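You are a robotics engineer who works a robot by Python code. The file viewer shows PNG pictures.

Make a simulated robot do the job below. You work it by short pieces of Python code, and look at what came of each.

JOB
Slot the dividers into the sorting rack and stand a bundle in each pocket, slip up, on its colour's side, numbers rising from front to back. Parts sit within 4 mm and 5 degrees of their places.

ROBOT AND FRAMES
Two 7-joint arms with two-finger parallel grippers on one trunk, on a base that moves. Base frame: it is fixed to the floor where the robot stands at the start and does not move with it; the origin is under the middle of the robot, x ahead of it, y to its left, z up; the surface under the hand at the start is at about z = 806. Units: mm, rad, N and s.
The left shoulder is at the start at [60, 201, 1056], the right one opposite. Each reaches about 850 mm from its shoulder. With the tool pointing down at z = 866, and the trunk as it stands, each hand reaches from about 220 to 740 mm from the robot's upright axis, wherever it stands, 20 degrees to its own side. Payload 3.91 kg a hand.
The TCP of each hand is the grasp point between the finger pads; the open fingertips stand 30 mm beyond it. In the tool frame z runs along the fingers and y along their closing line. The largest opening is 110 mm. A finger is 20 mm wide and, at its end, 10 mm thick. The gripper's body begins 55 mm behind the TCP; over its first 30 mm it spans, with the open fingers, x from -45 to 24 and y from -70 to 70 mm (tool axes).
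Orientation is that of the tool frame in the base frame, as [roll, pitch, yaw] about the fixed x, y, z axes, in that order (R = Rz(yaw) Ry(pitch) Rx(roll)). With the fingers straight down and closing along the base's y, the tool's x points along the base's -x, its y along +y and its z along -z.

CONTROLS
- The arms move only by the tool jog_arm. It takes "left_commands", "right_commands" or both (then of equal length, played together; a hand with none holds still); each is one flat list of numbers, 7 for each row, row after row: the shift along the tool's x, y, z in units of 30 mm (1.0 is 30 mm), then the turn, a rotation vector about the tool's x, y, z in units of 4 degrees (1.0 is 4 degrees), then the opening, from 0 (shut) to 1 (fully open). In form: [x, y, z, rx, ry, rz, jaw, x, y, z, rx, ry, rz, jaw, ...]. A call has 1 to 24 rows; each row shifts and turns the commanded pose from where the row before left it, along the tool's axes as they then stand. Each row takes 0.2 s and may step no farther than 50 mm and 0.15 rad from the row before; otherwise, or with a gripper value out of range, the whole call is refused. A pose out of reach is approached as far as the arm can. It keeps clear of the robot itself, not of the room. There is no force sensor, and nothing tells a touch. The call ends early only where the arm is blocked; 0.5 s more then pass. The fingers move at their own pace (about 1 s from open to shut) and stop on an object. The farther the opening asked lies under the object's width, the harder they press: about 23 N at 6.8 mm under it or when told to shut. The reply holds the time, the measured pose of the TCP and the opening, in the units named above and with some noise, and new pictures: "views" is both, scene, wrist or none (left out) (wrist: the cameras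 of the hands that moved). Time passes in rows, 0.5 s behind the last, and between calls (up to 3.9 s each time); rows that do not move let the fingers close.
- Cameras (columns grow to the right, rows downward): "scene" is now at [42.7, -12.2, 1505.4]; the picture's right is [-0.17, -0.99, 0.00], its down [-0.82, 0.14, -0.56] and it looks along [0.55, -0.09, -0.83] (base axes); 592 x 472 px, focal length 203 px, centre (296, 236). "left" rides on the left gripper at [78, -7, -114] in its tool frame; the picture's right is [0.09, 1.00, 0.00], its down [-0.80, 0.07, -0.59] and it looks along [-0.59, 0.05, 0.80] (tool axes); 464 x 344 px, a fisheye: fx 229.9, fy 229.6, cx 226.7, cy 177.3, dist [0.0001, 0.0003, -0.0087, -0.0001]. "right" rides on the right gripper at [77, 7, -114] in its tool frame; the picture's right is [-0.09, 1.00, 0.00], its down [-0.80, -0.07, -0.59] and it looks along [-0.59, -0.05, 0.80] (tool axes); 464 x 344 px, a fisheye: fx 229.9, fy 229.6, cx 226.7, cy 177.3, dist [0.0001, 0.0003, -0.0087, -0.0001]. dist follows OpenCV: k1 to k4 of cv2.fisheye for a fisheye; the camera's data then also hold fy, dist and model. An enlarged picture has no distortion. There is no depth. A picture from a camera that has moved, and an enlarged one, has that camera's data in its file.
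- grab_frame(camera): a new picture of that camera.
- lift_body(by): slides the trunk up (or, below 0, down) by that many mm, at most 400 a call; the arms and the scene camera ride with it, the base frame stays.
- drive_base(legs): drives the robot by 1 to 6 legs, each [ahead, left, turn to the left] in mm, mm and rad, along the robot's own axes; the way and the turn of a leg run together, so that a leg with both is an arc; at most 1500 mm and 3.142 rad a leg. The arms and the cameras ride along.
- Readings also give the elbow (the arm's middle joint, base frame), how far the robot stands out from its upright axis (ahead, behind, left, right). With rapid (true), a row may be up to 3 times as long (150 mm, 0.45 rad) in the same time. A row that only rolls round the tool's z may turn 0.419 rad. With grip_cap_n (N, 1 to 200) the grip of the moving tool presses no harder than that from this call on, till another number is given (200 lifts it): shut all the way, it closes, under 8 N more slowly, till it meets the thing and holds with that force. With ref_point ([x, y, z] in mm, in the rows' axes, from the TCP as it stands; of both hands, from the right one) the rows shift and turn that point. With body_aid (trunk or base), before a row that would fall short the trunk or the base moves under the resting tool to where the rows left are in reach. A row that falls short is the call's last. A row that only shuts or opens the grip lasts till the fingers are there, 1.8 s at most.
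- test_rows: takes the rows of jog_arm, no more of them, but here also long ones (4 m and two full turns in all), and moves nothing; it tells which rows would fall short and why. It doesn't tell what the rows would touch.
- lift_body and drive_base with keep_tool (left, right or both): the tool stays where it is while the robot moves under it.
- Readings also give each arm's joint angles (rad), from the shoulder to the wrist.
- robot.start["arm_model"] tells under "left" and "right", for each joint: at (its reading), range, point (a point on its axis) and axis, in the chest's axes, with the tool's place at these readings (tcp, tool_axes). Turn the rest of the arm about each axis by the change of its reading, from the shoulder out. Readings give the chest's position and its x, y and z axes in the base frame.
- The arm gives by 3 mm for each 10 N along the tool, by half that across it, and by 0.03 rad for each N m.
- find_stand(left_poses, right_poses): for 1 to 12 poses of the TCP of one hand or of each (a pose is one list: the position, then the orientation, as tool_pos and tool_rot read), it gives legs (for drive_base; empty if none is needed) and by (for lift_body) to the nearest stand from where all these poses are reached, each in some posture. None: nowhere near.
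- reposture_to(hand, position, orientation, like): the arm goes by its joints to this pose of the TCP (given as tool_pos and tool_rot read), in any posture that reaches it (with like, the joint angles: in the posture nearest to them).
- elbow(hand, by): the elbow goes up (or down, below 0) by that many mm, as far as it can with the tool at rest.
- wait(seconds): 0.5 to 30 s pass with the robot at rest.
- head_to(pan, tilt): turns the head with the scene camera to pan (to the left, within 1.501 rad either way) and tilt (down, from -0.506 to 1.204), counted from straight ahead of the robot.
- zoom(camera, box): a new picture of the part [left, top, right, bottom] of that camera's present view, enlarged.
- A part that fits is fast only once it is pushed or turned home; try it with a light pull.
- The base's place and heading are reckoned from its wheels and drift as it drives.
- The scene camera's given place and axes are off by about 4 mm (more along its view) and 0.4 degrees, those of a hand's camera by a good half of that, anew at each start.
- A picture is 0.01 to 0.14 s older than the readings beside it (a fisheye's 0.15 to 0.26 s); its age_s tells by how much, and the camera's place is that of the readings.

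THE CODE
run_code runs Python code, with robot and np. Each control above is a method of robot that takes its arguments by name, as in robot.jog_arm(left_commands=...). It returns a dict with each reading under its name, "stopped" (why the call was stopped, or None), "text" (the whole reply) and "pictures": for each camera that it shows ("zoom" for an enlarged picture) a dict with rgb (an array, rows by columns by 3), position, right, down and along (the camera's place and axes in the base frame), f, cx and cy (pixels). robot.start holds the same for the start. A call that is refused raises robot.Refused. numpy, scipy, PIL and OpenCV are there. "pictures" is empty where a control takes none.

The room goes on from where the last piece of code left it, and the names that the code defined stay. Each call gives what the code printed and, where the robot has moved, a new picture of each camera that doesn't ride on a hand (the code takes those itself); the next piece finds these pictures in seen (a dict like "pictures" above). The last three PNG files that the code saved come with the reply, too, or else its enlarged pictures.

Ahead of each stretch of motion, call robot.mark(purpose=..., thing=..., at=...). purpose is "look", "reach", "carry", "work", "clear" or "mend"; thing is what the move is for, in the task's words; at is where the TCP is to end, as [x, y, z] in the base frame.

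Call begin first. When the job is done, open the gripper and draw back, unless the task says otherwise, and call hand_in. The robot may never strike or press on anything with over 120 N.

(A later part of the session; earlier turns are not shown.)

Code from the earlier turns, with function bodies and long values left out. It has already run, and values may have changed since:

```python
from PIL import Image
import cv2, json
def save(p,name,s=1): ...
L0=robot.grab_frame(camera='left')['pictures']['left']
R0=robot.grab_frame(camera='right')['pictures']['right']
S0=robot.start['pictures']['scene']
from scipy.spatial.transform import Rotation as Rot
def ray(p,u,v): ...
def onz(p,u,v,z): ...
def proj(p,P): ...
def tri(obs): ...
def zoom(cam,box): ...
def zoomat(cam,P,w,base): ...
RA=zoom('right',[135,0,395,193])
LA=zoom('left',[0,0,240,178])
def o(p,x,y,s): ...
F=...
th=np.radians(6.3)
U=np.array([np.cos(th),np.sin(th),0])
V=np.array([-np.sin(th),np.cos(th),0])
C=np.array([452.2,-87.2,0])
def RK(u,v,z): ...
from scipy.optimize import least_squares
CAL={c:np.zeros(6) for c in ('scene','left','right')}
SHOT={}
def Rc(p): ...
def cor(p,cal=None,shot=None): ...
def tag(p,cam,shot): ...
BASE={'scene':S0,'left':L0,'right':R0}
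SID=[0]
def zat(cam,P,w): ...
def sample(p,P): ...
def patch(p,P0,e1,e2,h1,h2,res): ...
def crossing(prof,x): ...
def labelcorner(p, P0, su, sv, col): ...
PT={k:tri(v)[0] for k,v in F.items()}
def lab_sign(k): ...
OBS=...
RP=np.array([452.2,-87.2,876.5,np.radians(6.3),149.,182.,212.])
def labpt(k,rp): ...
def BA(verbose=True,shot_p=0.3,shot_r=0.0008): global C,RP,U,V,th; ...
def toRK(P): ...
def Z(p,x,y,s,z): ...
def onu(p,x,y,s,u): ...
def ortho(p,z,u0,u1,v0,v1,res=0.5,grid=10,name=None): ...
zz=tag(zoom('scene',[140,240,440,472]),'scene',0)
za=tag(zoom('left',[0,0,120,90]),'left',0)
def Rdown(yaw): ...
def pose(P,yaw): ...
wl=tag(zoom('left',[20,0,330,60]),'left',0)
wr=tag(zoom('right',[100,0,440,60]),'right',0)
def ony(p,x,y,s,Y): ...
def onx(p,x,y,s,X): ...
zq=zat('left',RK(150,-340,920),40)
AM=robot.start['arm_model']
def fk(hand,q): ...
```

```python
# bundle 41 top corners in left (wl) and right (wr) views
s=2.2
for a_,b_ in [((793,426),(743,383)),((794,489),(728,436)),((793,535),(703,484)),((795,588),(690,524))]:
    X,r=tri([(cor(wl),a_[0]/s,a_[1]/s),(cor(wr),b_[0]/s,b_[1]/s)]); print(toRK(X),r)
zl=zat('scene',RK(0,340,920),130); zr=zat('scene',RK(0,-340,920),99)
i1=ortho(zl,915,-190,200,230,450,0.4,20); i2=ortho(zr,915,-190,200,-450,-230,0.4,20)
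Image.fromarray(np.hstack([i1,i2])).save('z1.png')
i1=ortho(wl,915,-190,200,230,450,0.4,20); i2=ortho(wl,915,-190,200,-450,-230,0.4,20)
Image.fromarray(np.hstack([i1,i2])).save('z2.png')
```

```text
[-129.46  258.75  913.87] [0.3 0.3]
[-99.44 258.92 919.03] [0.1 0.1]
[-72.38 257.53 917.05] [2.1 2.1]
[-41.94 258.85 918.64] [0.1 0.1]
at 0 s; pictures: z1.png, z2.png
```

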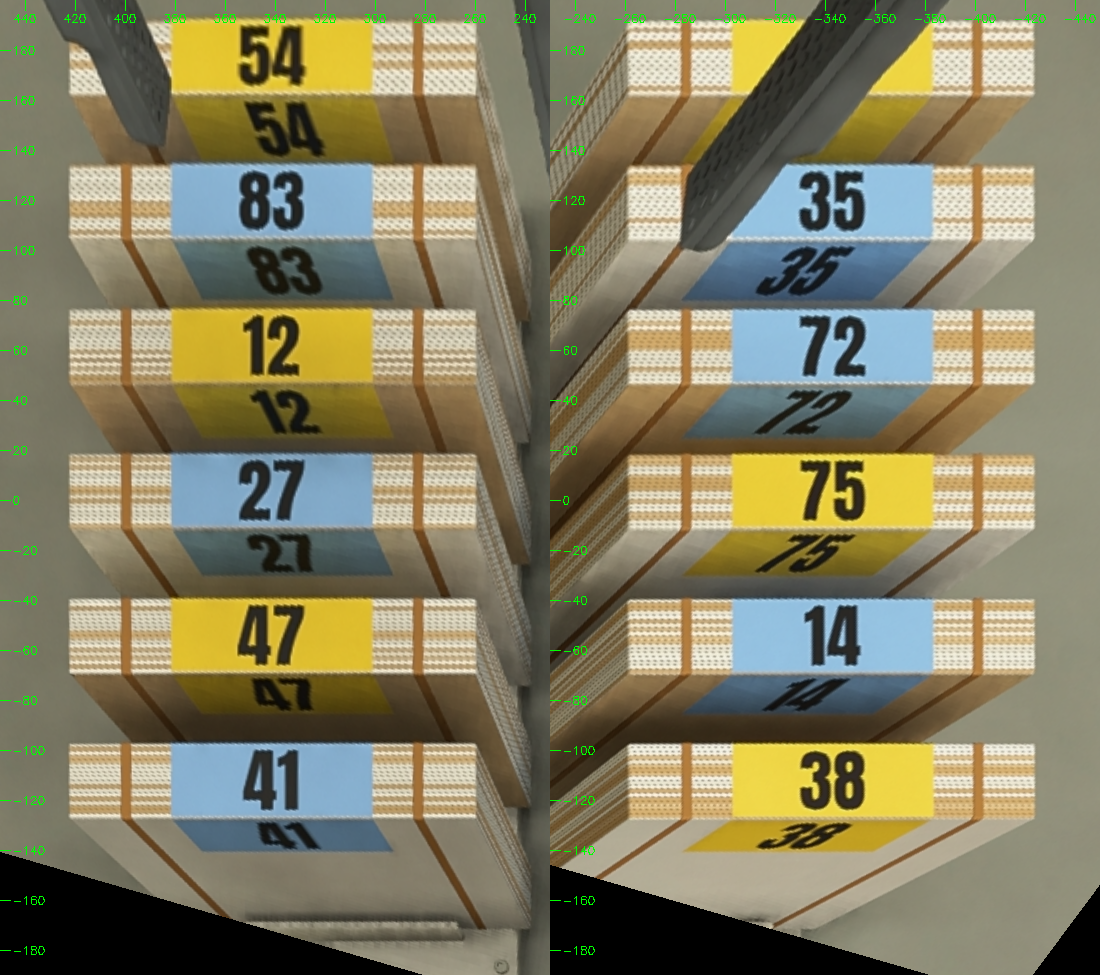

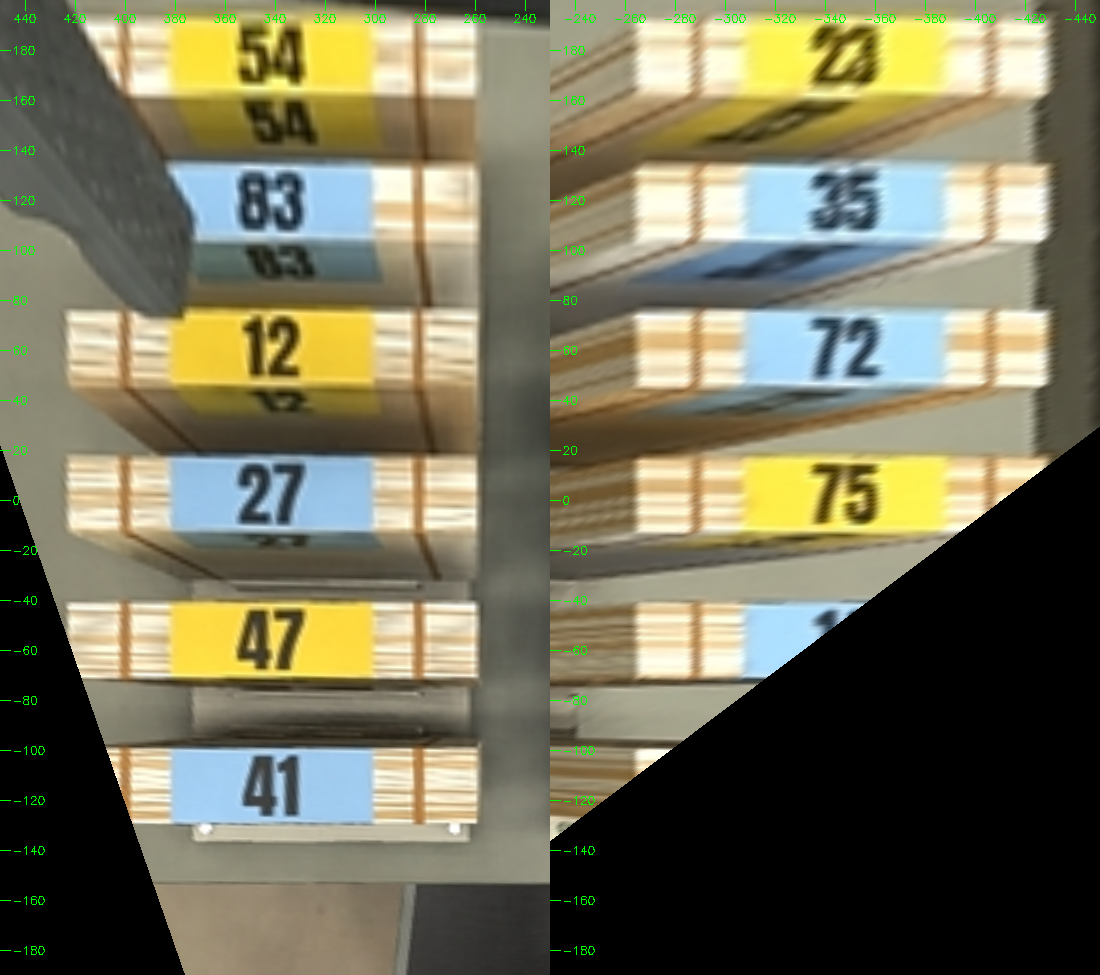

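```python
def ik(hand,P,R,q0=None):
    m=AM[hand]; lo,hi=np.array(m['range']).T; q0=np.array(m['at'] if q0 is None else q0)
    def f(q):
        p,Rq,_=fk(hand,q)
        return np.concatenate([p-P,200*Rot.from_matrix(Rq@R.T).as_rotvec(),0.3*(q-q0)])
    s_=least_squares(f,np.clip(q0,lo+.03,hi-.03),bounds=(lo+.02,hi-.02)); return s_.x,np.linalg.norm(s_.fun[:6])
def Rz(a_): return Rot.from_euler('z',a_).as_matrix()
def chk(hand,stand,u,v,z,yaw,zc=1145.7):
    bu,bv,ph=stand; Rm=Rz(-ph)
    P=Rm@np.array([u-bu,v-bv,z-zc]); q,e=ik(hand,P,Rm@Rdown(yaw)); return q,e
for st in [(-381,72,np.radians(27)),(-388,75,np.radians(33))]:
    print(st)
    for nm,u,z,yaw in [('d6',380.5,912,np.pi/2),('d6up',380.5,1010,np.pi/2),('d6',380.5,912,-np.pi/2),('red',316.5,905,-np.pi/2),('redin',0,905,np.pi),('s-49',-49,912,-np.pi/2),('s-49up',-49,1010,-np.pi/2),('s-49',-49,912,np.pi/2)]:
        q,e=chk('right',st,u,0,z,yaw); print('  ',nm,round(yaw,2),q,round(e,1))
st=(-410,0,0.)
print(st)
for u,v,z in [(252,0,912),(252,0,1000),(220,0,912),(-98,0,912),(-123,-88,925),(-123,88,925),(123,88,1060),(176,-340,925),(176,-340,1060),(-114,-340,925)]:
    for yaw in (np.pi/2,-np.pi/2):
        q,e=chk('right',st,u,v,z,yaw); print('  ',u,v,z,round(yaw,2),q,round(e,1))
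# finger profile from the scene camera
rp_=np.array(robot.start['right_tool_pos'])
zf=zat('scene',rp_+[0,55,0],99)
im,aa,bb=patch(zf,rp_+[-10,55,10],np.array([0,-1.,0]),np.array([0,0,-1.]),50,60,0.15)
im=np.ascontiguousarray(im.astype(np.uint8))
for g in range(-40,41,10):
    x=int((g+50)/0.15); cv2.line(im,(x,0),(x,800),(0,255,0),1); cv2.putText(im,str(55-g),(x+2,12),0,0.4,(0,255,0),1)
for g in range(-50,51,10):
    y=int((g+60)/0.15); cv2.line(im,(0,y),(15,y),(0,255,0),1); cv2.putText(im,str(g-10),(18,y+4),0,0.4,(0,255,0),1)
Image.fromarray(im).save('z1.png')
```

```text
(-381, 72, np.float64(0.47123889803846897))
   d6 1.57 [ 0.31  1.23 -0.11  0.57 -0.24  1.24  1.77] 0.0
   d6up 1.57 [ 0.26  1.1  -0.09  0.53 -0.26  1.41  1.77] 0.0
   d6 -1.57 [ 0.4   1.24  0.24  0.57 -0.59  1.27 -1.28] 0.0
   red -1.57 [ 0.47  1.03  0.29  1.06 -0.68  1.05 -1.09] 0.0
   redin 3.14 [-0.23  0.64 -0.47  2.34 -0.42  0.18  0.73] 0.0
   s-49 -1.57 [ 0.27  0.56  0.17  2.5  -1.47  0.44  0.23] 0.0
   s-49up -1.57 [ 0.11  0.13  0.17  2.47 -0.62  0.67 -0.52] 0.0
   s-49 1.57 [-0.48  0.67 -0.65  2.5   0.55  0.07  1.43] 0.0
(-388, 75, np.float64(0.5759586531581288))
   d6 1.57 [ 0.42  1.14 -0.15  0.67 -0.19  1.18  1.74] 0.0
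   d6up 1.57 [ 0.37  1.   -0.14  0.64 -0.21  1.36  1.74] 0.0
   d6 -1.57 [ 0.55  1.15  0.26  0.67 -0.58  1.23 -1.28] 0.0
   red -1.57 [ 0.6   0.96  0.29  1.12 -0.66  1.02 -1.11] 0.0
   redin 3.14 [-0.12  0.58 -0.52  2.39 -0.41  0.14  0.66] 0.0
   s-49 -1.57 [ 0.4   0.49  0.13  2.54 -1.56  0.4   0.25] 0.0
   s-49up -1.57 [ 0.12  0.03  0.02  2.51 -0.6   0.65 -0.61] 0.0
   s-49 1.57 [-0.31  0.6  -0.66  2.54  0.55  0.02  1.35] 0.0
(-410, 0, 0.0)
   252 0 912 1.57 [-0.29  1.53 -0.01  0.4  -0.33  1.33  1.96] 0.0
   252 0 912 -1.57 [-0.24  1.54  0.24  0.41 -0.6   1.35 -1.13] 0.0
   252 0 1000 1.57 [-0.33  1.42  0.01  0.37 -0.34  1.48  1.96] 0.0
   252 0 1000 -1.57 [-0.29  1.42  0.25  0.37 -0.57  1.5  -1.14] 0.0
   220 0 912 1.57 [-0.34  1.38 -0.12  0.74 -0.24  1.15  2.  ] 0.0
   220 0 912 -1.57 [-0.2   1.39  0.3   0.74 -0.68  1.22 -0.99] 0.0
   -98 0 912 1.57 [-1.04  0.98 -0.49  2.1   0.37  0.39  1.91] 0.0
   -98 0 912 -1.57 [-0.3   0.94  0.36  2.1  -1.1   0.67  0.04] 0.0
   -123 -88 925 1.57 [-0.93  0.82 -0.57  2.34  0.38  0.26  1.67] 0.0
   -123 -88 925 -1.57 [-0.1   0.75  0.35  2.34 -1.22  0.6  -0.  ] 0.0
   -123 88 925 1.57 [-1.21  1.04 -0.43  1.94  0.32  0.52  2.2 ] 0.0
   -123 88 925 -1.57 [-0.52  1.04  0.41  1.94 -0.96  0.75  0.11] 0.0
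   123 88 1060 1.57 [-0.64  1.07 -0.13  1.01 -0.18  1.26  2.21] 0.0
   123 88 1060 -1.57 [-0.4   1.1   0.4   1.01 -0.65  1.36 -0.7 ] 0.0
   176 -340 925 1.57 [ 0.14  0.97 -0.21  1.15 -0.21  0.95  1.43] 0.0
   176 -340 925 -1.57 [ 0.44  0.99  0.36  1.15 -0.75  1.07 -1.43] 0.0
   176 -340 1060 1.57 [ 0.09  0.77 -0.16  1.08 -0.25  1.24  1.45] 0.0
   176 -340 1060 -1.57 [ 0.36  0.79  0.38  1.08 -0.64  1.33 -1.5 ] 0.0
   -114 -340 925 1.57 [ 0.    0.47 -0.6   2.27 -0.13  0.29  1.17] 0.0
   -114 -340 925 -1.57 [ 0.71  0.41  0.22  2.27 -0.97  0.48 -1.21] 0.0
at 0 s; pictures: z1.png
```

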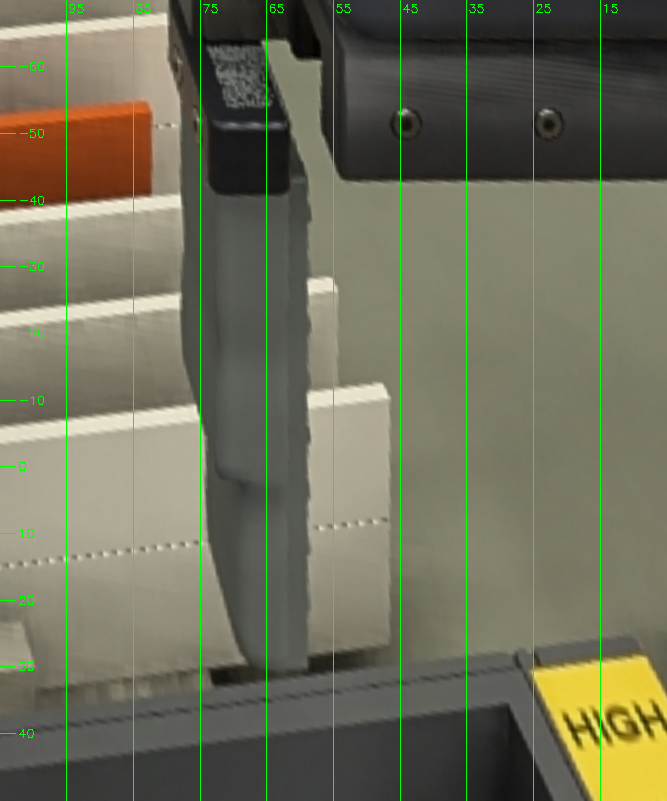

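```python
r=robot.grab_frame(camera='right'); print(r.keys()); print(r['text'])
rs=[robot.wait(seconds=0.5) for i in range(4)]
for r in rs:
    print(r['time'],r['right_tool_pos'],r['right_tool_rot'],r['left_tool_pos'],r['left_tool_rot'],r['right_joint angles'],r['robot x, y, heading'],r['chest position'])
for i in range(3):
    for c_ in ('left','right','scene'):
        p=robot.grab_frame(camera=c_)['pictures'][c_]; print(c_,p['position'],np.array(p['along'])*100,np.array(p['right'])*100)
print(robot.test_rows(right_commands=[0,0,-0.1,0,0,0,1])['text'])
```

```text
dict_keys(['stopped', 'text', 'taken', 'pictures'])
taken
0.5 [406.2, -185.0, 1152.3] [-3.14, -0.003, 3.139] [414.8, 161.4, 1115.5] [-3.141, -0.001, 3.142] [-0.141, 0.175, 0.227, 1.58, -0.365, 1.525, 0.408] [2.1, -0.2, -0.001] [2.1, 0.4, 1055.7]
1.0 [406.1, -185.0, 1152.2] [-3.14, -0.003, 3.139] [414.8, 161.4, 1115.4] [-3.141, -0.001, 3.142] [-0.141, 0.175, 0.227, 1.58, -0.365, 1.525, 0.408] [2.1, -0.2, -0.001] [2.1, 0.4, 1055.7]
1.5 [406.1, -185.0, 1152.2] [-3.14, -0.003, 3.139] [414.8, 161.4, 1115.5] [-3.141, -0.001, 3.142] [-0.141, 0.175, 0.227, 1.58, -0.365, 1.525, 0.408] [2.1, -0.2, -0.001] [2.1, 0.4, 1055.7]
2.0 [406.1, -185.0, 1152.2] [-3.14, -0.003, 3.139] [414.8, 161.4, 1115.4] [-3.141, -0.001, 3.142] [-0.141, 0.175, 0.227, 1.58, -0.365, 1.525, 0.408] [2.1, -0.2, -0.001] [2.1, 0.4, 1055.7]
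left [ 339.5  154.4 1229.1] [ 59.09   5.14 -80.51] [-8.74 99.62 -0.07]
right [ 328.  -178.1 1265.3] [ 59.06  -5.16 -80.53] [ 8.78 99.61  0.05]
scene [  42.7  -12.2 1505.4] [ 54.73  -9.38 -83.17] [-16.87 -98.57   0.02]
left [ 339.5  154.4 1229.1] [ 59.09   5.14 -80.51] [-8.74 99.62 -0.07]
right [ 328.  -178.1 1265.3] [ 59.06  -5.16 -80.53] [ 8.78 99.61  0.05]
scene [  42.7  -12.2 1505.4] [ 54.73  -9.38 -83.17] [-16.87 -98.57   0.02]
left [ 339.5  154.4 1229.1] [ 59.09   5.14 -80.51] [-8.74 99.62 -0.07]
right [ 328.  -178.1 1265.3] [ 59.06  -5.16 -80.53] [ 8.78 99.61  0.05]
scene [  42.7  -12.2 1505.4] [ 54.73  -9.38 -83.17] [-16.87 -98.57   0.02]
every row is in reach
at 2 s; pictures: scene
```

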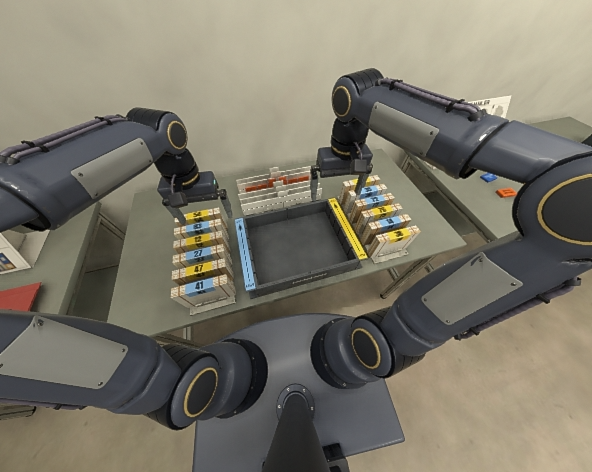

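```python
READ={}; LAST=[rs[-1]]
def toolpose(r,h): return np.array(r[h+'_tool_pos'],float),Rot.from_euler('xyz',r[h+'_tool_rot']).as_matrix()
READ[0]=robot.start
def snap(r=None):
    SID[0]+=1
    if r is not None: LAST[0]=r
    READ[SID[0]]=LAST[0]
    for c_ in ('scene','left','right'):
        BASE[c_]=tag(robot.grab_frame(camera=c_)['pictures'][c_],c_,SID[0])
snap()
BU={'41':(-114,340),'47':(-56,340),'27':(2,340),'12':(60,340),'83':(118,340),'54':(176,340),
    '38':(-114,-340),'14':(-56,-340),'75':(2,-340),'72':(60,-340),'35':(118,-340),'23':(176,-340)}
ZB=918.5; TPL={}; TRES=0.25
def gray(im): return (im[...,1]).astype(np.float32)
def match(p,P,tpl,rng=6):
    h1=(tpl.shape[1]-1)/2*TRES; h2=(tpl.shape[0]-1)/2*TRES
    im,_,_=patch(p,P,-V,-U,h1+rng,h2+rng,TRES)
    m=cv2.matchTemplate(gray(im),tpl,cv2.TM_CCOEFF_NORMED); j,i=np.unravel_index(m.argmax(),m.shape)
    if not(0<i<m.shape[1]-1 and 0<j<m.shape[0]-1): return None,0
    sub=lambda a_,b_,c_:0.5*(a_-c_)/(a_-2*b_+c_)
    di=i+sub(*m[j,i-1:i+2]); dj=j+sub(*m[j-1:j+2,i])
    return P-V*(di*TRES-rng)-U*(dj*TRES-rng),m.max()
tiles=[]
for n,(u,v) in BU.items():
    P=RK(u,v,ZB); cam='left' if n in('35','23','54') else 'scene'
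    z=zat(cam,P,99 if cam=='scene' else 60)
    im,_,_=patch(z,P,-V,-U,20,12,TRES); TPL['n'+n]=gray(im); PT['n'+n]=P; tiles.append(im.astype(np.uint8))
Image.fromarray(np.vstack([np.hstack(tiles[:6]),np.hstack(tiles[6:])])).save('z1.png')
def inview(cam,P,m=4):
    q=cor(BASE[cam]); uv=proj(q,P); H,W=q['rgb'].shape[:2]
    return (P-q['position'])@q['along']>0 and m<uv[0]<W-m and m<uv[1]<H-m
def valid(p,P,h):
    uv=proj(cor(p),P+np.array([[a_,b_,0] for a_ in(-h,h) for b_ in(-h,h)])); H,W=p['rgb'].shape[:2]
    return (uv>1).all() and (uv[:,0]<W-1).all() and (uv[:,1]<H-1).all()
def zw(cam,P,size):
    q=cor(BASE[cam]); d=np.linalg.norm(P-q['position']); W=q['rgb'].shape[1]
    return max(W/6.,min(200,q['f']*size/d))
def observe(cams=('scene','left','right'),rng=6,names=None,thr=0.85):
    out=[]
    for cam in cams:
        got=[]
        for n in (names or TPL):
            P=PT[n]
            if not inview(cam,P,-15 if cam!='scene' else 5): continue
            z=zat(cam,P,zw(cam,P,90))
            if not valid(z,P,22): continue
            Q,sc=match(z,P,TPL[n],rng)
            if Q is None or sc<thr: continue
            uv=proj(cor(z),Q); z={k:v for k,v in z.items() if k!='rgb'}
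            OBS.append((n,z,uv[0],uv[1],0.5)); got.append('%s(%.1f,%.1f)'%(n,*(toRK(Q)-toRK(P))[:2]))
        out.append(cam+': '+' '.join(got))
    print('\n'.join(out))
# text landmarks on the rack's labels
tiles=[]
for n,(u,v) in dict(bH=(134,199),bL=(-134,199),yH=(134,-199),yL=(-134,-199)).items():
    P=RK(u,v,RP[2]); z=zat('right',P,78)
    im,_,_=patch(z,P,-V,-U,16,17,TRES); TPL[n]=gray(im); PT[n]=P; tiles.append(im.astype(np.uint8))
Image.fromarray(np.hstack(tiles)).save('z2.png')
observe()
gl=tag(zoom('left',[80,110,380,240]),'left',SID[0]); gr=tag(zoom('right',[80,110,380,240]),'right',SID[0])
Image.fromarray(np.hstack([cv2.resize(g['rgb'],None,fx=2,fy=2,interpolation=cv2.INTER_CUBIC) for g in (gl,gr)])).save('z3.png')
```

```text
scene: n41(0.0,0.0) n47(0.0,0.0) n27(0.0,0.0) n12(-0.0,0.0) n83(0.1,-0.0) n54(-0.1,0.0) n38(0.0,-0.0) n14(0.0,-0.1) n75(-0.0,-0.0) n72(-0.0,0.0) bH(-0.5,-0.3) bL(-0.2,-0.3) yH(-0.4,0.3) yL(-0.2,-0.0)
left: n41(-0.6,-0.1) n47(-0.5,-0.1) n27(-0.2,-0.0) n12(-0.2,-0.0) n83(-0.1,-0.2) n54(-0.1,-0.1) n23(-0.0,0.0) bH(-0.5,-0.5) yH(-0.1,-0.3) yL(-0.4,-0.4)
right: n41(-0.2,0.7) n47(-0.1,0.9) n27(0.3,1.1) n12(0.2,1.0) n83(0.5,1.1) n54(0.6,1.2) n38(-0.0,0.1) n14(0.0,0.0) n75(0.2,-0.2) bH(0.0,-0.0) bL(0.1,-0.1) yH(0.2,0.1) yL(-0.0,-0.0)
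at 2 s; pictures: z1.png, z2.png, z3.png
```

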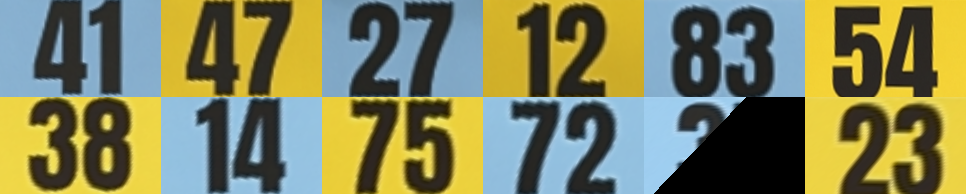

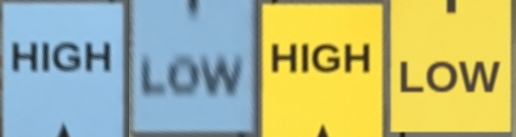

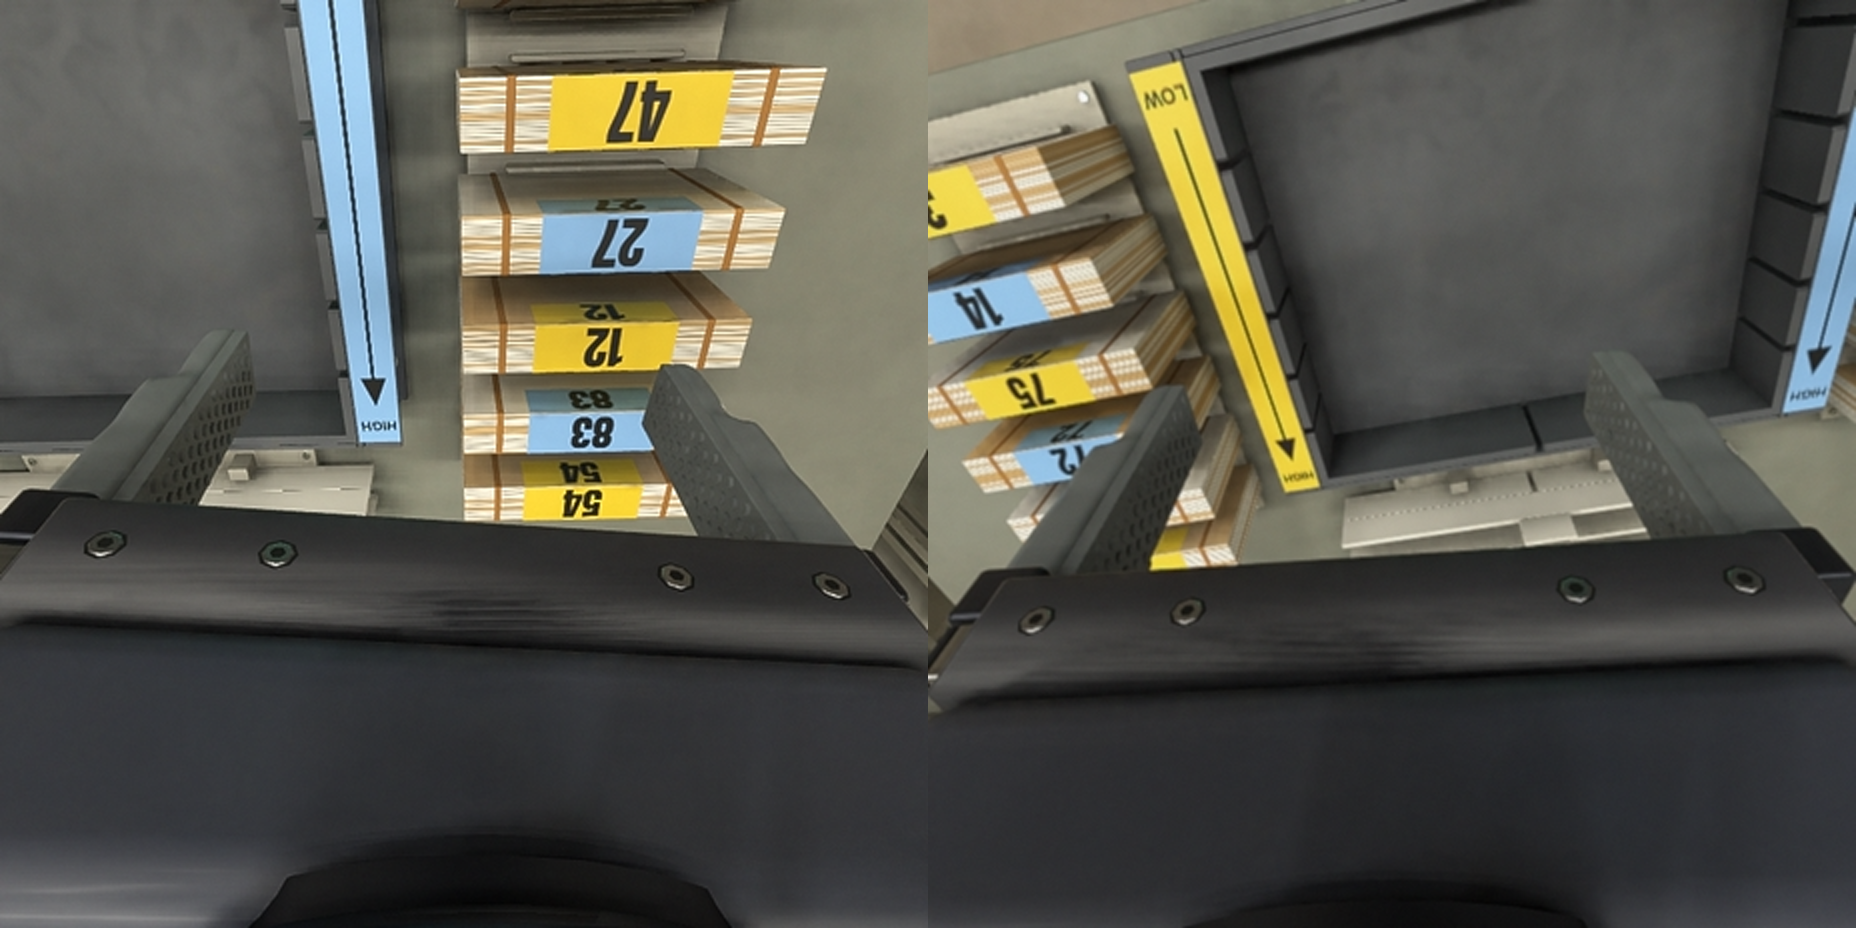

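```python
del TPL['n35']
def tool(h,sid=None): return toolpose(READ[SID[0] if sid is None else sid],h)
def ontool(p,u,v,h,axis,val):
    T,R=tool(h); q=cor(p); d=R.T@ray(q,u,v); o_=R.T@(q['position']-T); return o_+d*(val-o_[axis])/d[axis]
for h,g,pts in (('left',gl,[(105,544),(278,553),(676,576),(830,585)]),('right',gr,[(1036-928,620),(1187-928,611),(1576-928,589),(1745-928,579)])):
    print(h,[ontool(g,x/2,y/2,h,0,24.5) for x,y in pts])
for h,g,pts in (('left',gl,[(248,332),(254,392)]),('left',gl,[(661,366),(643,420)]),('right',gr,[(1186-928,386),(1201-928,440)]),('right',gr,[(1593-928,353),(1585-928,412)])):
    print(h,'tip',[ontool(g,x/2,y/2,h,2,30) for x,y in pts])
rows=[]
for h in ('left','right'):
    T,R=tool(h); z=zat('scene',T+R@[24,0,-40],99)
    im,_,_=patch(z,T+R@[24.5,0,-30],-R[:,1],R[:,2],85,65,0.2); rows.append(im.astype(np.uint8))
    globals()['sg_'+h]=z
Image.fromarray(np.hstack(rows)).save('z1.png')
```

```text
left [array([ 24.5 , -42.28, -65.14]), array([ 24.5 , -22.81, -64.93]), array([ 24.5 ,  24.82, -64.79]), array([ 24.5 ,  44.31, -64.75])]
right [array([ 24.5 , -41.06, -63.38]), array([ 24.5 , -21.69, -63.28]), array([ 24.5 ,  26.02, -63.22]), array([ 24.5 ,  45.81, -63.13])]
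left tip [array([  8.48, -53.54,  30.  ]), array([ -9.27, -53.92,  30.  ])]
left tip [array([ 8.29, 56.7 , 30.  ]), array([-8.88, 56.71, 30.  ])]
right tip [array([  8.54, -51.63,  30.  ]), array([ -9.  , -52.17,  30.  ])]
right tip [array([ 9.16, 57.15, 30.  ]), array([-8.74, 57.31, 30.  ])]
at 2 s; pictures: z1.png
```

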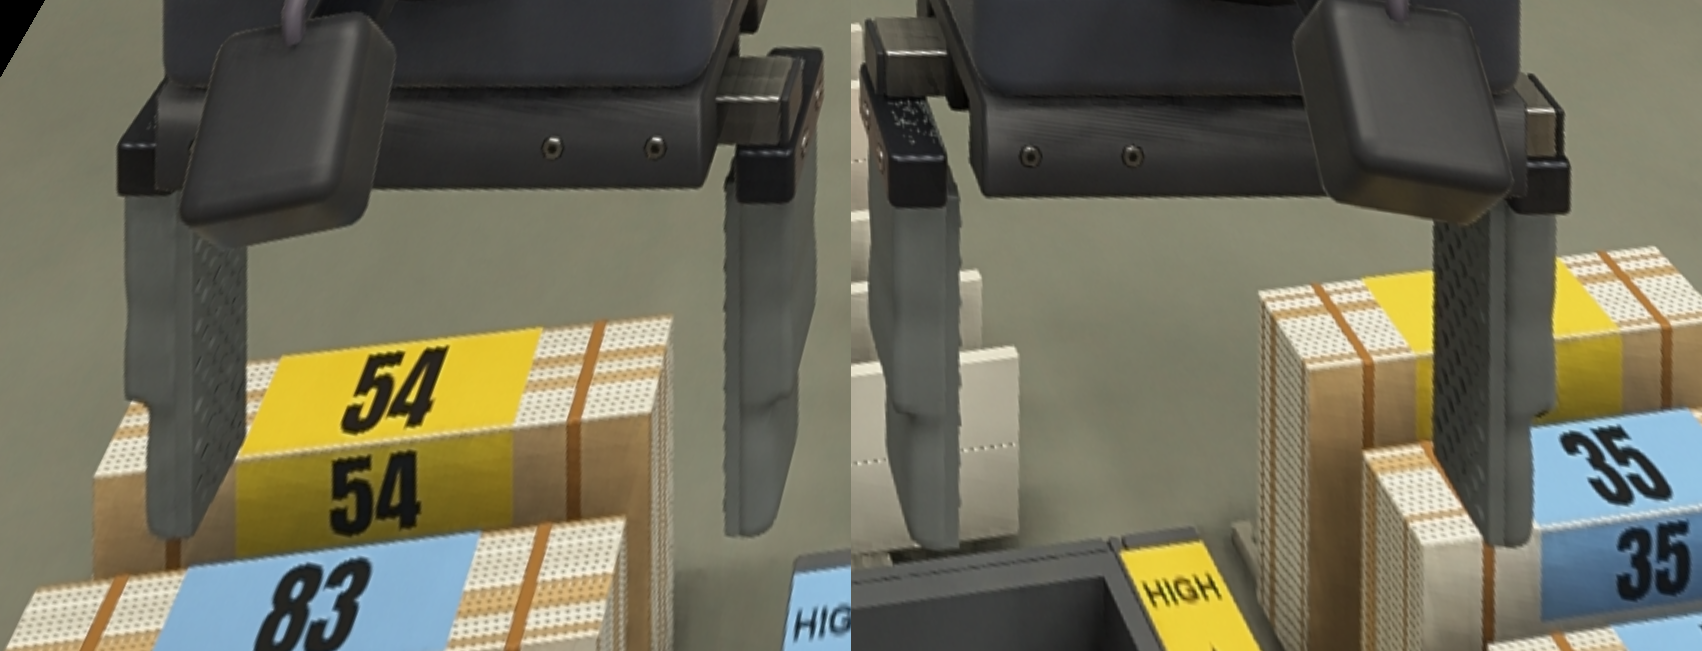

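```python
STAND_OF={0:0,1:0}; CUR=[0]; GS={}   # GS[k]: (x,y,yaw,z,rx,ry) from the frame of stand k into the present one
MOUNT0={}
for h in ('left','right'):
    T,R=tool(h,1); p=BASE[h]; MOUNT0[h]=(R.T@(np.array(p['position'])-T),R.T@Rc(p))
print({h:m[0] for h,m in MOUNT0.items()})
CAMREP={}
def regshot():
    for c_ in BASE: CAMREP[c_+str(SID[0])]=(np.array(BASE[c_]['position'],float),Rc(BASE[c_]))
    STAND_OF[SID[0]]=CUR[0]
regshot()
for c_,p in (('scene',S0),('left',L0),('right',R0)): CAMREP[c_+'0']=(np.array(p['position'],float),Rc(p))
DM={h:np.zeros(6) for h in ('left','right')}; SCR=np.array([21.5,25.2,45.8,-61.])
TOBS=[]  # hand, feature, picture, u, v, sigma
for h,g,pts in (('left',gl,[(105,544),(278,553),(676,576),(830,585)]),('right',gr,[(108,620),(259,611),(648,589),(817,579)])):
    for i,(x,y) in enumerate(pts): TOBS.append((h,('s',i),g,x/2,y/2,0.5))
for h,g,pts in (('left',gl,[(248,332,9,-55),(254,392,-9,-55),(661,366,9,55),(643,420,-9,55)]),('right',gr,[(258,386,9,-55),(273,440,-9,-55),(665,353,9,55),(657,412,-9,55)])):
    for x,y,a_,b_ in pts: TOBS.append((h,('p',(a_,b_,30.)),g,x/2,y/2,1.0))
for h,lst in (('left',[(1,553,148),(0,655,148)]),('right',[(3,1031-851,157),(2,1133-851,157)])):
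    T,R=tool(h); z=globals()['sg_'+h]
    for i,x,y in lst:
        uv=proj(cor(z),T+R@[24.5,85-0.2*x,-95+0.2*y]); TOBS.append((h,('s',i),z,uv[0],uv[1],0.5))
def sidof(shot): return int(''.join(ch for ch in shot if ch.isdigit()))
def camof(shot): return ''.join(ch for ch in shot if not ch.isdigit())
def rv(v): return Rot.from_rotvec(v).as_matrix()
def campose(shot,cal,sh,gs):
    P,R=CAMREP[shot]; d=cal[camof(shot)]+sh.get(shot,0); P=P+R@d[:3]; R=R@rv(d[3:])
    k=STAND_OF[sidof(shot)]
    if k!=CUR[0]:
        g=gs[k]; G=rv([g[4],g[5],g[2]]); P=G@(P-[450,0,880])+[450+g[0],g[1],880+g[3]]; R=G@R
    return P,R
def tool_from_cam(h,P,R,dm):
    mp,mR=MOUNT0[h]; Rt=R@(mR@rv(dm[h][3:])).T; return P-Rt@(mp+dm[h][:3]),Rt
def truetool(h,sid=None):
    return tool_from_cam(h,*campose(h+str(SID[0] if sid is None else sid),CAL,SHOT,GS),DM)
def cor(p,cal=None,shot=None):
    P,R=campose(p['shot'],CAL,SHOT,GS); q=dict(p); q['position']=P; q['right'],q['down'],q['along']=R.T; return q
def BA(verbose=True,shot_p=0.4,shot_r=0.001):
    global RP,C,U,V,th,SCR
    cams=['scene','left','right']
    names=sorted({ob[0] for ob in OBS if ob[0] not in F}); alln=names+list(F)
    for n in names:
        if n not in PT: PT[n]=tri([(cor(ob[1]),ob[2],ob[3]) for ob in OBS if ob[0]==n])[0]
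    shots=sorted({ob[1]['shot'] for ob in OBS}|{t[2]['shot'] for t in TOBS}|{t[0]+str(sidof(t[2]['shot'])) for t in TOBS})
    stands=sorted({STAND_OF[sidof(s_)] for s_ in shots}-{CUR[0]})
    si=np.array([shots.index(ob[1]['shot']) for ob in OBS]); pi=np.array([alln.index(ob[0]) for ob in OBS])
    xy=np.array([[(ob[2]-ob[1]['cx'])/ob[1]['f'],(ob[3]-ob[1]['cy'])/ob[1]['f']] for ob in OBS]); w=np.array([ob[1]['f']/ob[4] for ob in OBS])[:,None]
    P0=np.array([CAMREP[s_][0] for s_ in shots]); R0_=np.array([CAMREP[s_][1] for s_ in shots]); ci=np.array([cams.index(camof(s_)) for s_ in shots])
    ki=np.array([(stands+[CUR[0]]).index(STAND_OF[sidof(s_)]) for s_ in shots]); ns=len(shots); nk=len(stands)
    pt0=np.array([PT[n] for n in names])
    x0=np.concatenate([CAL[c_] for c_ in cams]+[DM['left'],DM['right'],SCR,RP]+[GS.get(k,np.zeros(6)) for k in stands]+[SHOT.get(s_,np.zeros(6)) for s_ in shots]+[pt0.ravel()])
    def un(x):
        i=41; g=x[i:i+6*nk].reshape(-1,6); i+=6*nk; sh=x[i:i+6*ns].reshape(-1,6); i+=6*ns
        return x[:18].reshape(3,6),{'left':x[18:24],'right':x[24:30]},x[30:34],x[34:41],g,sh,x[i:].reshape(-1,3)
    sc=np.array([[2.3,2.3,4]+[np.radians(.25)]*3]+[[1.3,1.3,2.2]+[np.radians(.15)]*3]*2)
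    def res(x):
        cal,dm,scr,rp,g,sh,pt=un(x); d=cal[ci]+sh
        P=P0+np.einsum('nij,nj->ni',R0_,d[:,:3]); R=R0_@rv(d[:,3:])
        g1=np.vstack([g,np.zeros((1,6))])[ki]; G=rv(g1[:,[4,5,2]])
        P=np.einsum('nij,nj->ni',G,P-[450,0,880])+[450,0,880]+g1[:,[0,1,3]]; R=G@R
        X=np.vstack([pt,[labpt(k,rp) for k in F]])
        q=np.einsum('nji,nj->ni',R[si],X[pi]-P[si]); r=[((q[:,:2]/q[:,2:]-xy)*w).ravel()]
        tc={}
        for h,ft,p,u,v,sg in TOBS:
            key=h+str(sidof(p['shot']))
            if key not in tc: j=shots.index(key); tc[key]=tool_from_cam(h,P[j],R[j],dm)
            T,Rt=tc[key]
            loc=np.array(ft[1]) if ft[0]=='p' else np.array([scr[0],[-scr[2],-scr[1],scr[1],scr[2]][ft[1]],scr[3]])
            j=shots.index(p['shot']); q=R[j].T@(T+Rt@loc-P[j]); r.append((q[:2]/q[2]*p['f']+[p['cx']-u,p['cy']-v])/sg)
        r.append((cal/sc).ravel()); r.append((sh/([shot_p]*3+[shot_r]*3)).ravel()); r.append((g/[30,30,0.05,0.7,0.001,0.001]).ravel())
        for i,h in ((1,'left'),(2,'right')):
            r.append((dm[h][:3]-MOUNT0[h][1]@cal[i][:3])/1.2); r.append((dm[h][3:]-cal[i][3:])/0.0015)
        r.append(((pt-pt0)/200).ravel())
        return np.concatenate(r)
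    sol=least_squares(res,x0,x_scale='jac',loss='soft_l1',f_scale=2,max_nfev=25)
    cal,dm,SCR,rp,g,sh,pt=un(sol.x); RP=rp
    CAL.update(zip(cams,cal)); DM.update(dm); GS.update(zip(stands,g)); SHOT.update(zip(shots,sh)); PT.update(zip(names,pt)); PT.update({k:labpt(k,rp) for k in F})
    th=rp[3]; C=np.array([rp[0],rp[1],0]); U=np.array([np.cos(th),np.sin(th),0]); V=np.array([-np.sin(th),np.cos(th),0])
    if verbose:
        r=res(sol.x); ro=r[:2*len(OBS)].reshape(-1,2); rt=r[2*len(OBS):2*len(OBS)+2*len(TOBS)]
        print('n',len(OBS),'rms %.2f tool %.2f'%(np.sqrt((ro**2).mean()),np.sqrt((rt**2).mean())),'worst',[(OBS[i][0],OBS[i][1]['shot'],ro[i].round(1).tolist()) for i in np.argsort(-np.abs(ro).max(1))[:3]])
        for c_ in cams: print(' ',c_,CAL[c_][:3],np.degrees(CAL[c_][3:]),'' if c_=='scene' else (DM[c_][:3],np.degrees(DM[c_][3:])))
        print('  RP',rp,'%.3f'%np.degrees(rp[3]),'SCR',SCR,'GS',{k:(v[[0,1,3]],np.degrees(v[[2,4,5]])) for k,v in GS.items()})
        for h in ('left','right'):
            T,R=truetool(h); T2,R2=tool(h); print(' ',h,'true-read',T-T2,np.degrees(Rot.from_matrix(R@R2.T).as_rotvec()),'shot',SHOT.get(h+str(SID[0]),np.zeros(6))*[1,1,1,57.3,57.3,57.3])
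    return names
import time as _t; t0=_t.time(); BA(); print(_t.time()-t0)
for n in TPL: print(n,toRK(PT[n]))
```

```text
{'left': array([  75.42,   -7.04, -113.62]), 'right': array([  78.46,    6.52, -112.88])}
n 77 rms 0.25 tool 0.46 worst [('d1_tr', 'scene0', [0.6, 1.3]), ('b_far_in', 'scene0', [-1.0, 0.0]), ('d1_tr', 'right0', [0.3, 0.8])]
  scene [-0.29  0.29 -4.6 ] [0.13 0.22 0.09] 
  left [-1.36  1.35  0.24] [-0.06  0.23  0.18] (array([-0.93, -1.73, -0.  ]), array([-0.08,  0.24,  0.21]))
  right [-0.66 -1.7   0.11] [ 0.17 -0.25 -0.11] (array([ 1.24, -1.39,  0.42]), array([ 0.18, -0.33, -0.09]))
  RP [453.44 -89.7  872.74   0.11 150.21 184.12 214.25] 6.332 SCR [ 21.74  25.23  45.92 -61.51] GS {}
  left true-read [0.49 0.41 0.62] [-0.02  0.02  0.02] shot [-0.08  0.11  0.03  0.01  0.01  0.  ]
  right true-read [-0.15  1.11 -0.7 ] [0.06 0.   0.08] shot [ 0.03 -0.04 -0.02  0.02  0.01 -0.01]
1.7753715515136719
n41 [-114.64  339.88  919.32]
n47 [-56.65 339.86 919.38]
n27 [  1.51 339.99 919.26]
n12 [ 59.42 339.99 919.36]
n83 [117.29 339.83 919.45]
n54 [175.2  339.92 919.44]
n38 [-114.31 -339.98  918.86]
n14 [ -56.24 -340.09  918.82]
n75 [   2.04 -340.42  918.52]
n72 [  59.94 -340.21  918.78]
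n23 [ 175.78 -339.16  918.72]
bH [133.34 198.72 873.35]
bL [-134.41  198.9   873.09]
yH [ 133.87 -198.95  873.08]
yL [-134.38 -199.14  873.09]
at 2 s; pictures: none, as the robot has not moved
```

```python
def leg_to(bu,bv,ph):
    x,y,hd=LAST[0]['robot x, y, heading']; P=RK(bu,bv,0)[:2]; t=th+ph-hd
    d=Rz(-hd)[:2,:2]@(P-[x,y])
    Vm=np.array([[np.sin(t),-(1-np.cos(t))],[1-np.cos(t),np.sin(t)]])/t
    l=np.linalg.solve(Vm,d); return [float(l[0]),float(l[1]),float(t)]
robot.mark(purpose='reach',thing='red long divider',at=[float(x) for x in RK(316,0,905)])
r=robot.lift_body(by=90); print(r['text'])
snap(r); regshot(); observe()
BA()
wl2=tag(zoom('left',[20,0,330,60]),'left',SID[0])
print(leg_to(-386,72,np.radians(27)))
```

```text
time: 3.7
left_tool_pos: [416.2, 162.9, 1205.0]
left_tool_rot: [-3.141, -0.001, 3.142]
left_opening: 110.0
left_joint angles: [-0.377, 0.236, -0.035, 1.639, -0.325, 1.398, 0.421]
left_elbow: [134.3, 286.2, 1464.7]
right_tool_pos: [406.0, -183.8, 1239.2]
right_tool_rot: [-3.14, -0.003, 3.139]
right_opening: 110.2
right_joint angles: [-0.134, 0.175, 0.234, 1.583, -0.367, 1.524, 0.412]
right_elbow: [117.6, -309.0, 1462.0]
trunk travel left (down, up): [-590.0, 0.0]
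robot x, y, heading: [2.1, -0.2, -0.001]
stands out: [466.0, 287.0, 357.0, 382.0]
chest position: [2.0, -0.6, 1145.6]
chest axes: [[1.0, 0.0, -0.0016], [0.0, 1.0, 0.0001], [0.0016, -0.0001, 1.0]]
head pan, tilt: [-0.169, 0.981]
scene: n41(-0.1,0.1) n47(-0.2,0.1) n27(-0.3,0.0) n12(-0.3,-0.0) n83(-0.2,0.1) n54(-0.2,0.1) n38(-0.2,0.2) n14(-0.2,0.2) n75(-0.2,0.3) n72(-0.3,0.2) bH(-0.2,0.1) bL(-0.2,0.0) yH(-0.2,0.2) yL(-0.1,0.2)
left: n41(-1.2,0.4) n47(-1.1,0.5) n27(-1.4,0.5) n12(-1.5,0.5) n83(-1.5,0.6) n54(-1.7,0.7) n38(-0.2,0.7) n75(-0.5,0.9) n72(-0.5,1.4) n23(-0.8,2.4) bH(-1.5,0.9) bL(-1.1,0.4) yH(-0.8,1.7) yL(-0.3,0.7)
right: n41(0.3,-1.3) n47(0.2,-1.1) n27(0.0,-1.4) n12(-0.1,-1.5) n83(-0.1,-1.5) n54(-0.3,-1.6) n38(-0.0,-0.5) n14(-0.2,-0.5) n75(-0.2,-0.5) n72(-0.3,-0.6) bH(-0.4,-1.3) bL(0.1,-0.9) yH(-0.3,-0.6) yL(0.1,-0.5)
n 119 rms 0.23 tool 0.47 worst [('d1_tr', 'scene0', [0.6, 1.3]), ('b_far_in', 'scene0', [-1.0, 0.0]), ('d1_tr', 'right0', [0.3, 0.8])]
  scene [-0.33  0.14 -4.06] [0.12 0.22 0.08] 
  left [-1.67  1.35  0.26] [-0.08  0.22  0.19] (array([-0.9, -1.7,  0. ]), array([-0.09,  0.23,  0.22]))
  right [-0.37 -1.78 -0.01] [ 0.18 -0.23 -0.12] (array([ 1.25, -1.43,  0.41]), array([ 0.19, -0.31, -0.1 ]))
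  RP [453.15 -89.59 873.45   0.11 149.94 183.79 213.87] 6.337 SCR [ 21.85  25.19  45.84 -61.6 ] GS {}
  left true-read [-1.18 -1.42 -0.32] [-0.03  0.07  0.08] shot [-0.24  0.27  0.09 -0.06 -0.04  0.03]
  right true-read [-0.22  0.62  0.69] [-0.01  0.09  0.08] shot [ 0.13 -0.02 -0.21  0.    0.04 -0.  ]
[40.23251934360888, -76.00679828682924, 0.582845833133913]
at 4 s; pictures: scene, 192_zoom.png, 193_zoom.png, 194_zoom.png
```

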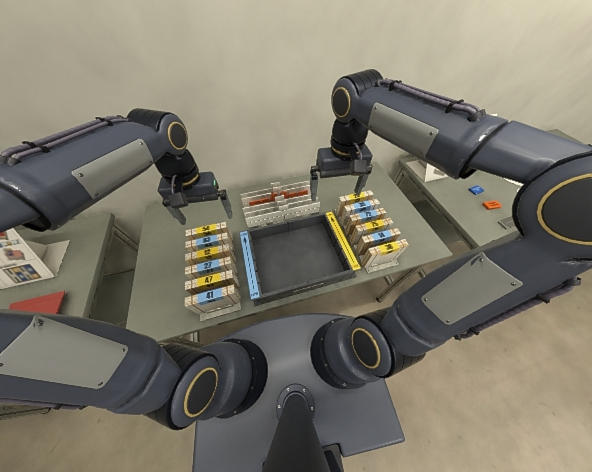

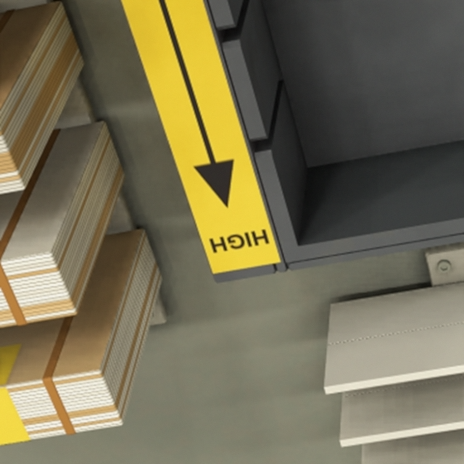

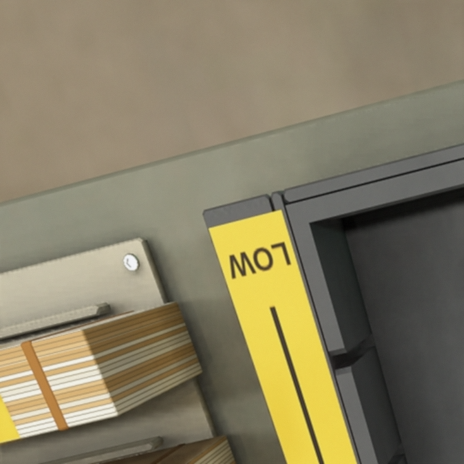

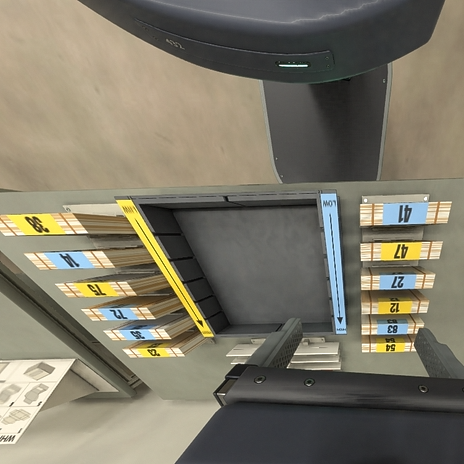

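```python
def restand(r,guess=(0,0,0)):
    old=CUR[0]; CUR[0]+=1
    GS[old]=np.zeros(6)
    snap(r); regshot()
def sheet(name='z1.png'):
    ims=[cv2.resize(BASE[c_]['rgb'],(int(BASE[c_]['rgb'].shape[1]*472/BASE[c_]['rgb'].shape[0]),472)) for c_ in ('left','right')]
    Image.fromarray(np.hstack(ims)).save(name)
leg=leg_to(-386,72,np.radians(27))
r=robot.drive_base(legs=[leg]); print(r['text'])
restand(r); observe(rng=14); BA()
print('base in rack',toRK(np.array(r['robot x, y, heading'][:2]+[0])),np.degrees(r['robot x, y, heading'][2]-th))
sheet()
```

```text
time: 5.7
left_tool_pos: [319.3, 304.1, 1205.9]
left_tool_rot: [-3.141, -0.002, -2.568]
left_opening: 110.0
left_joint angles: [-0.379, 0.234, -0.035, 1.639, -0.325, 1.401, 0.421]
left_elbow: [14.0, 256.8, 1464.7]
right_tool_pos: [497.8, 8.9, 1241.3]
right_tool_rot: [-3.141, -0.002, -2.568]
right_opening: 110.2
right_joint angles: [-0.134, 0.173, 0.234, 1.581, -0.367, 1.527, 0.41]
right_elbow: [322.6, -253.6, 1457.5]
trunk travel left (down, up): [-590.0, 0.0]
robot x, y, heading: [57.2, -55.9, 0.572]
stands out: [465.0, 287.0, 358.0, 382.0]
chest position: [59.2, -54.7, 1145.6]
chest axes: [[0.8405, 0.5418, -0.0012], [-0.5418, 0.8405, 0.0], [0.001, 0.0007, 1.0]]
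head pan, tilt: [-0.169, 0.981]
scene: n41(-2.6,3.3) n47(-2.7,3.7) n27(-2.8,4.0) n12(-2.7,4.4) n83(-2.6,4.9) n54(-2.7,5.2) n23(2.0,4.9) bH(-1.6,5.0) bL(-1.8,3.1) yH(1.1,4.9)
left: n41(-2.7,2.6) n47(-2.7,2.8) n27(-2.5,3.1) n12(-2.3,3.5) bH(-1.1,3.6) yH(0.9,3.0)
right: n41(-1.6,4.2) n47(-1.7,4.6) n27(-1.6,5.0) n12(-1.4,5.1) n75(1.2,4.3) n72(1.2,4.4) n23(1.5,4.5) bH(-0.4,5.3) bL(-0.9,4.0) yH(0.9,4.6)
n 145 rms 0.24 tool 0.48 worst [('d1_tr', 'scene0', [0.6, 1.3]), ('b_far_in', 'scene0', [-1.0, 0.1]), ('d1_tr', 'right0', [0.3, 0.8])]
  scene [-0.32  0.08 -4.24] [0.11 0.23 0.1 ] 
  left [-1.58  1.41  0.3 ] [-0.08  0.22  0.2 ] (array([-0.93, -1.71, -0.01]), array([-0.09,  0.24,  0.22]))
  right [-0.49 -1.79 -0.02] [ 0.21 -0.21 -0.13] (array([ 1.2 , -1.46,  0.38]), array([ 0.21, -0.3 , -0.11]))
  RP [452.09 -86.07 873.59   0.12 150.02 183.89 213.98] 6.663 SCR [ 21.79  25.21  45.87 -61.57] GS {0: (array([-1.57,  3.56,  0.37]), array([ 0.33,  0.01, -0.02]))}
  left true-read [-0.72 -0.15 -0.12] [ 0.04 -0.15  0.02] shot [ 0.09  0.11  0.24 -0.01  0.02  0.01]
  right true-read [-0.02  0.1   0.06] [-0.07 -0.02 -0.14] shot [-0.11 -0.19 -0.01  0.06  0.02 -0.07]
base in rack [-388.73   75.78    0.  ] 26.110442081231277
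at 6 s; pictures: scene, z1.png
```

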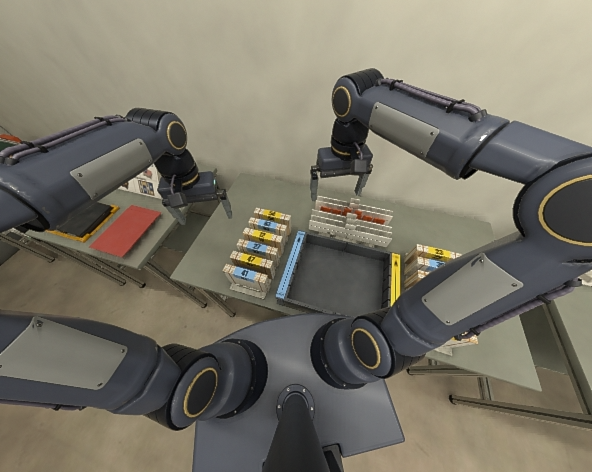

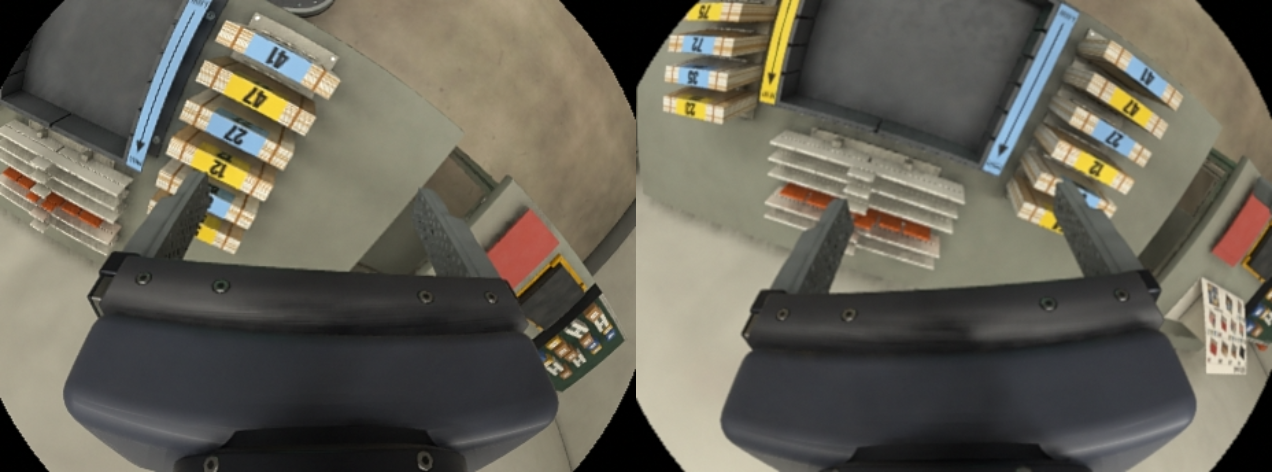

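```python
ZR=RP[2]
def mosaic(cam,z,u0,u1,v0,v1,res,grid=10,size=None):
    P=RK((u0+u1)/2,(v0+v1)/2,z); p=zat(cam,P,zw(cam,P,size or 1.3*max(u1-u0,v1-v0)))
    return ortho(p,z,u0,u1,v0,v1,res,grid),p
i1,p1=mosaic('right',ZR,270,370,-60,60,0.15); i2,p2=mosaic('left',ZR,270,370,-60,60,0.15)
Image.fromarray(np.hstack([i1,i2])).save('z1.png')
Image.fromarray(np.hstack([cv2.resize(p['rgb'],None,fx=1.8,fy=1.8,interpolation=cv2.INTER_CUBIC) for p in (p1,p2)])).save('z2.png')
i1,_=mosaic('scene',ZR,-160,160,150,200,0.3); i2,_=mosaic('right',ZR,-160,160,150,200,0.3); i3,_=mosaic('right',ZR,-160,160,-200,-150,0.3); i4,_=mosaic('left',ZR,-160,160,150,200,0.3); i5,_=mosaic('left',ZR,-160,160,-200,-150,0.3)
i6,_=mosaic('right',ZR,-160,160,-25,25,0.3,size=400); i7,_=mosaic('scene',ZR,-160,160,-25,25,0.3)
Image.fromarray(np.hstack([i1,i2,i4,i6,i7,i3,i5])).save('z3.png')
```

```text
at 6 s; pictures: z1.png, z2.png, z3.png
```

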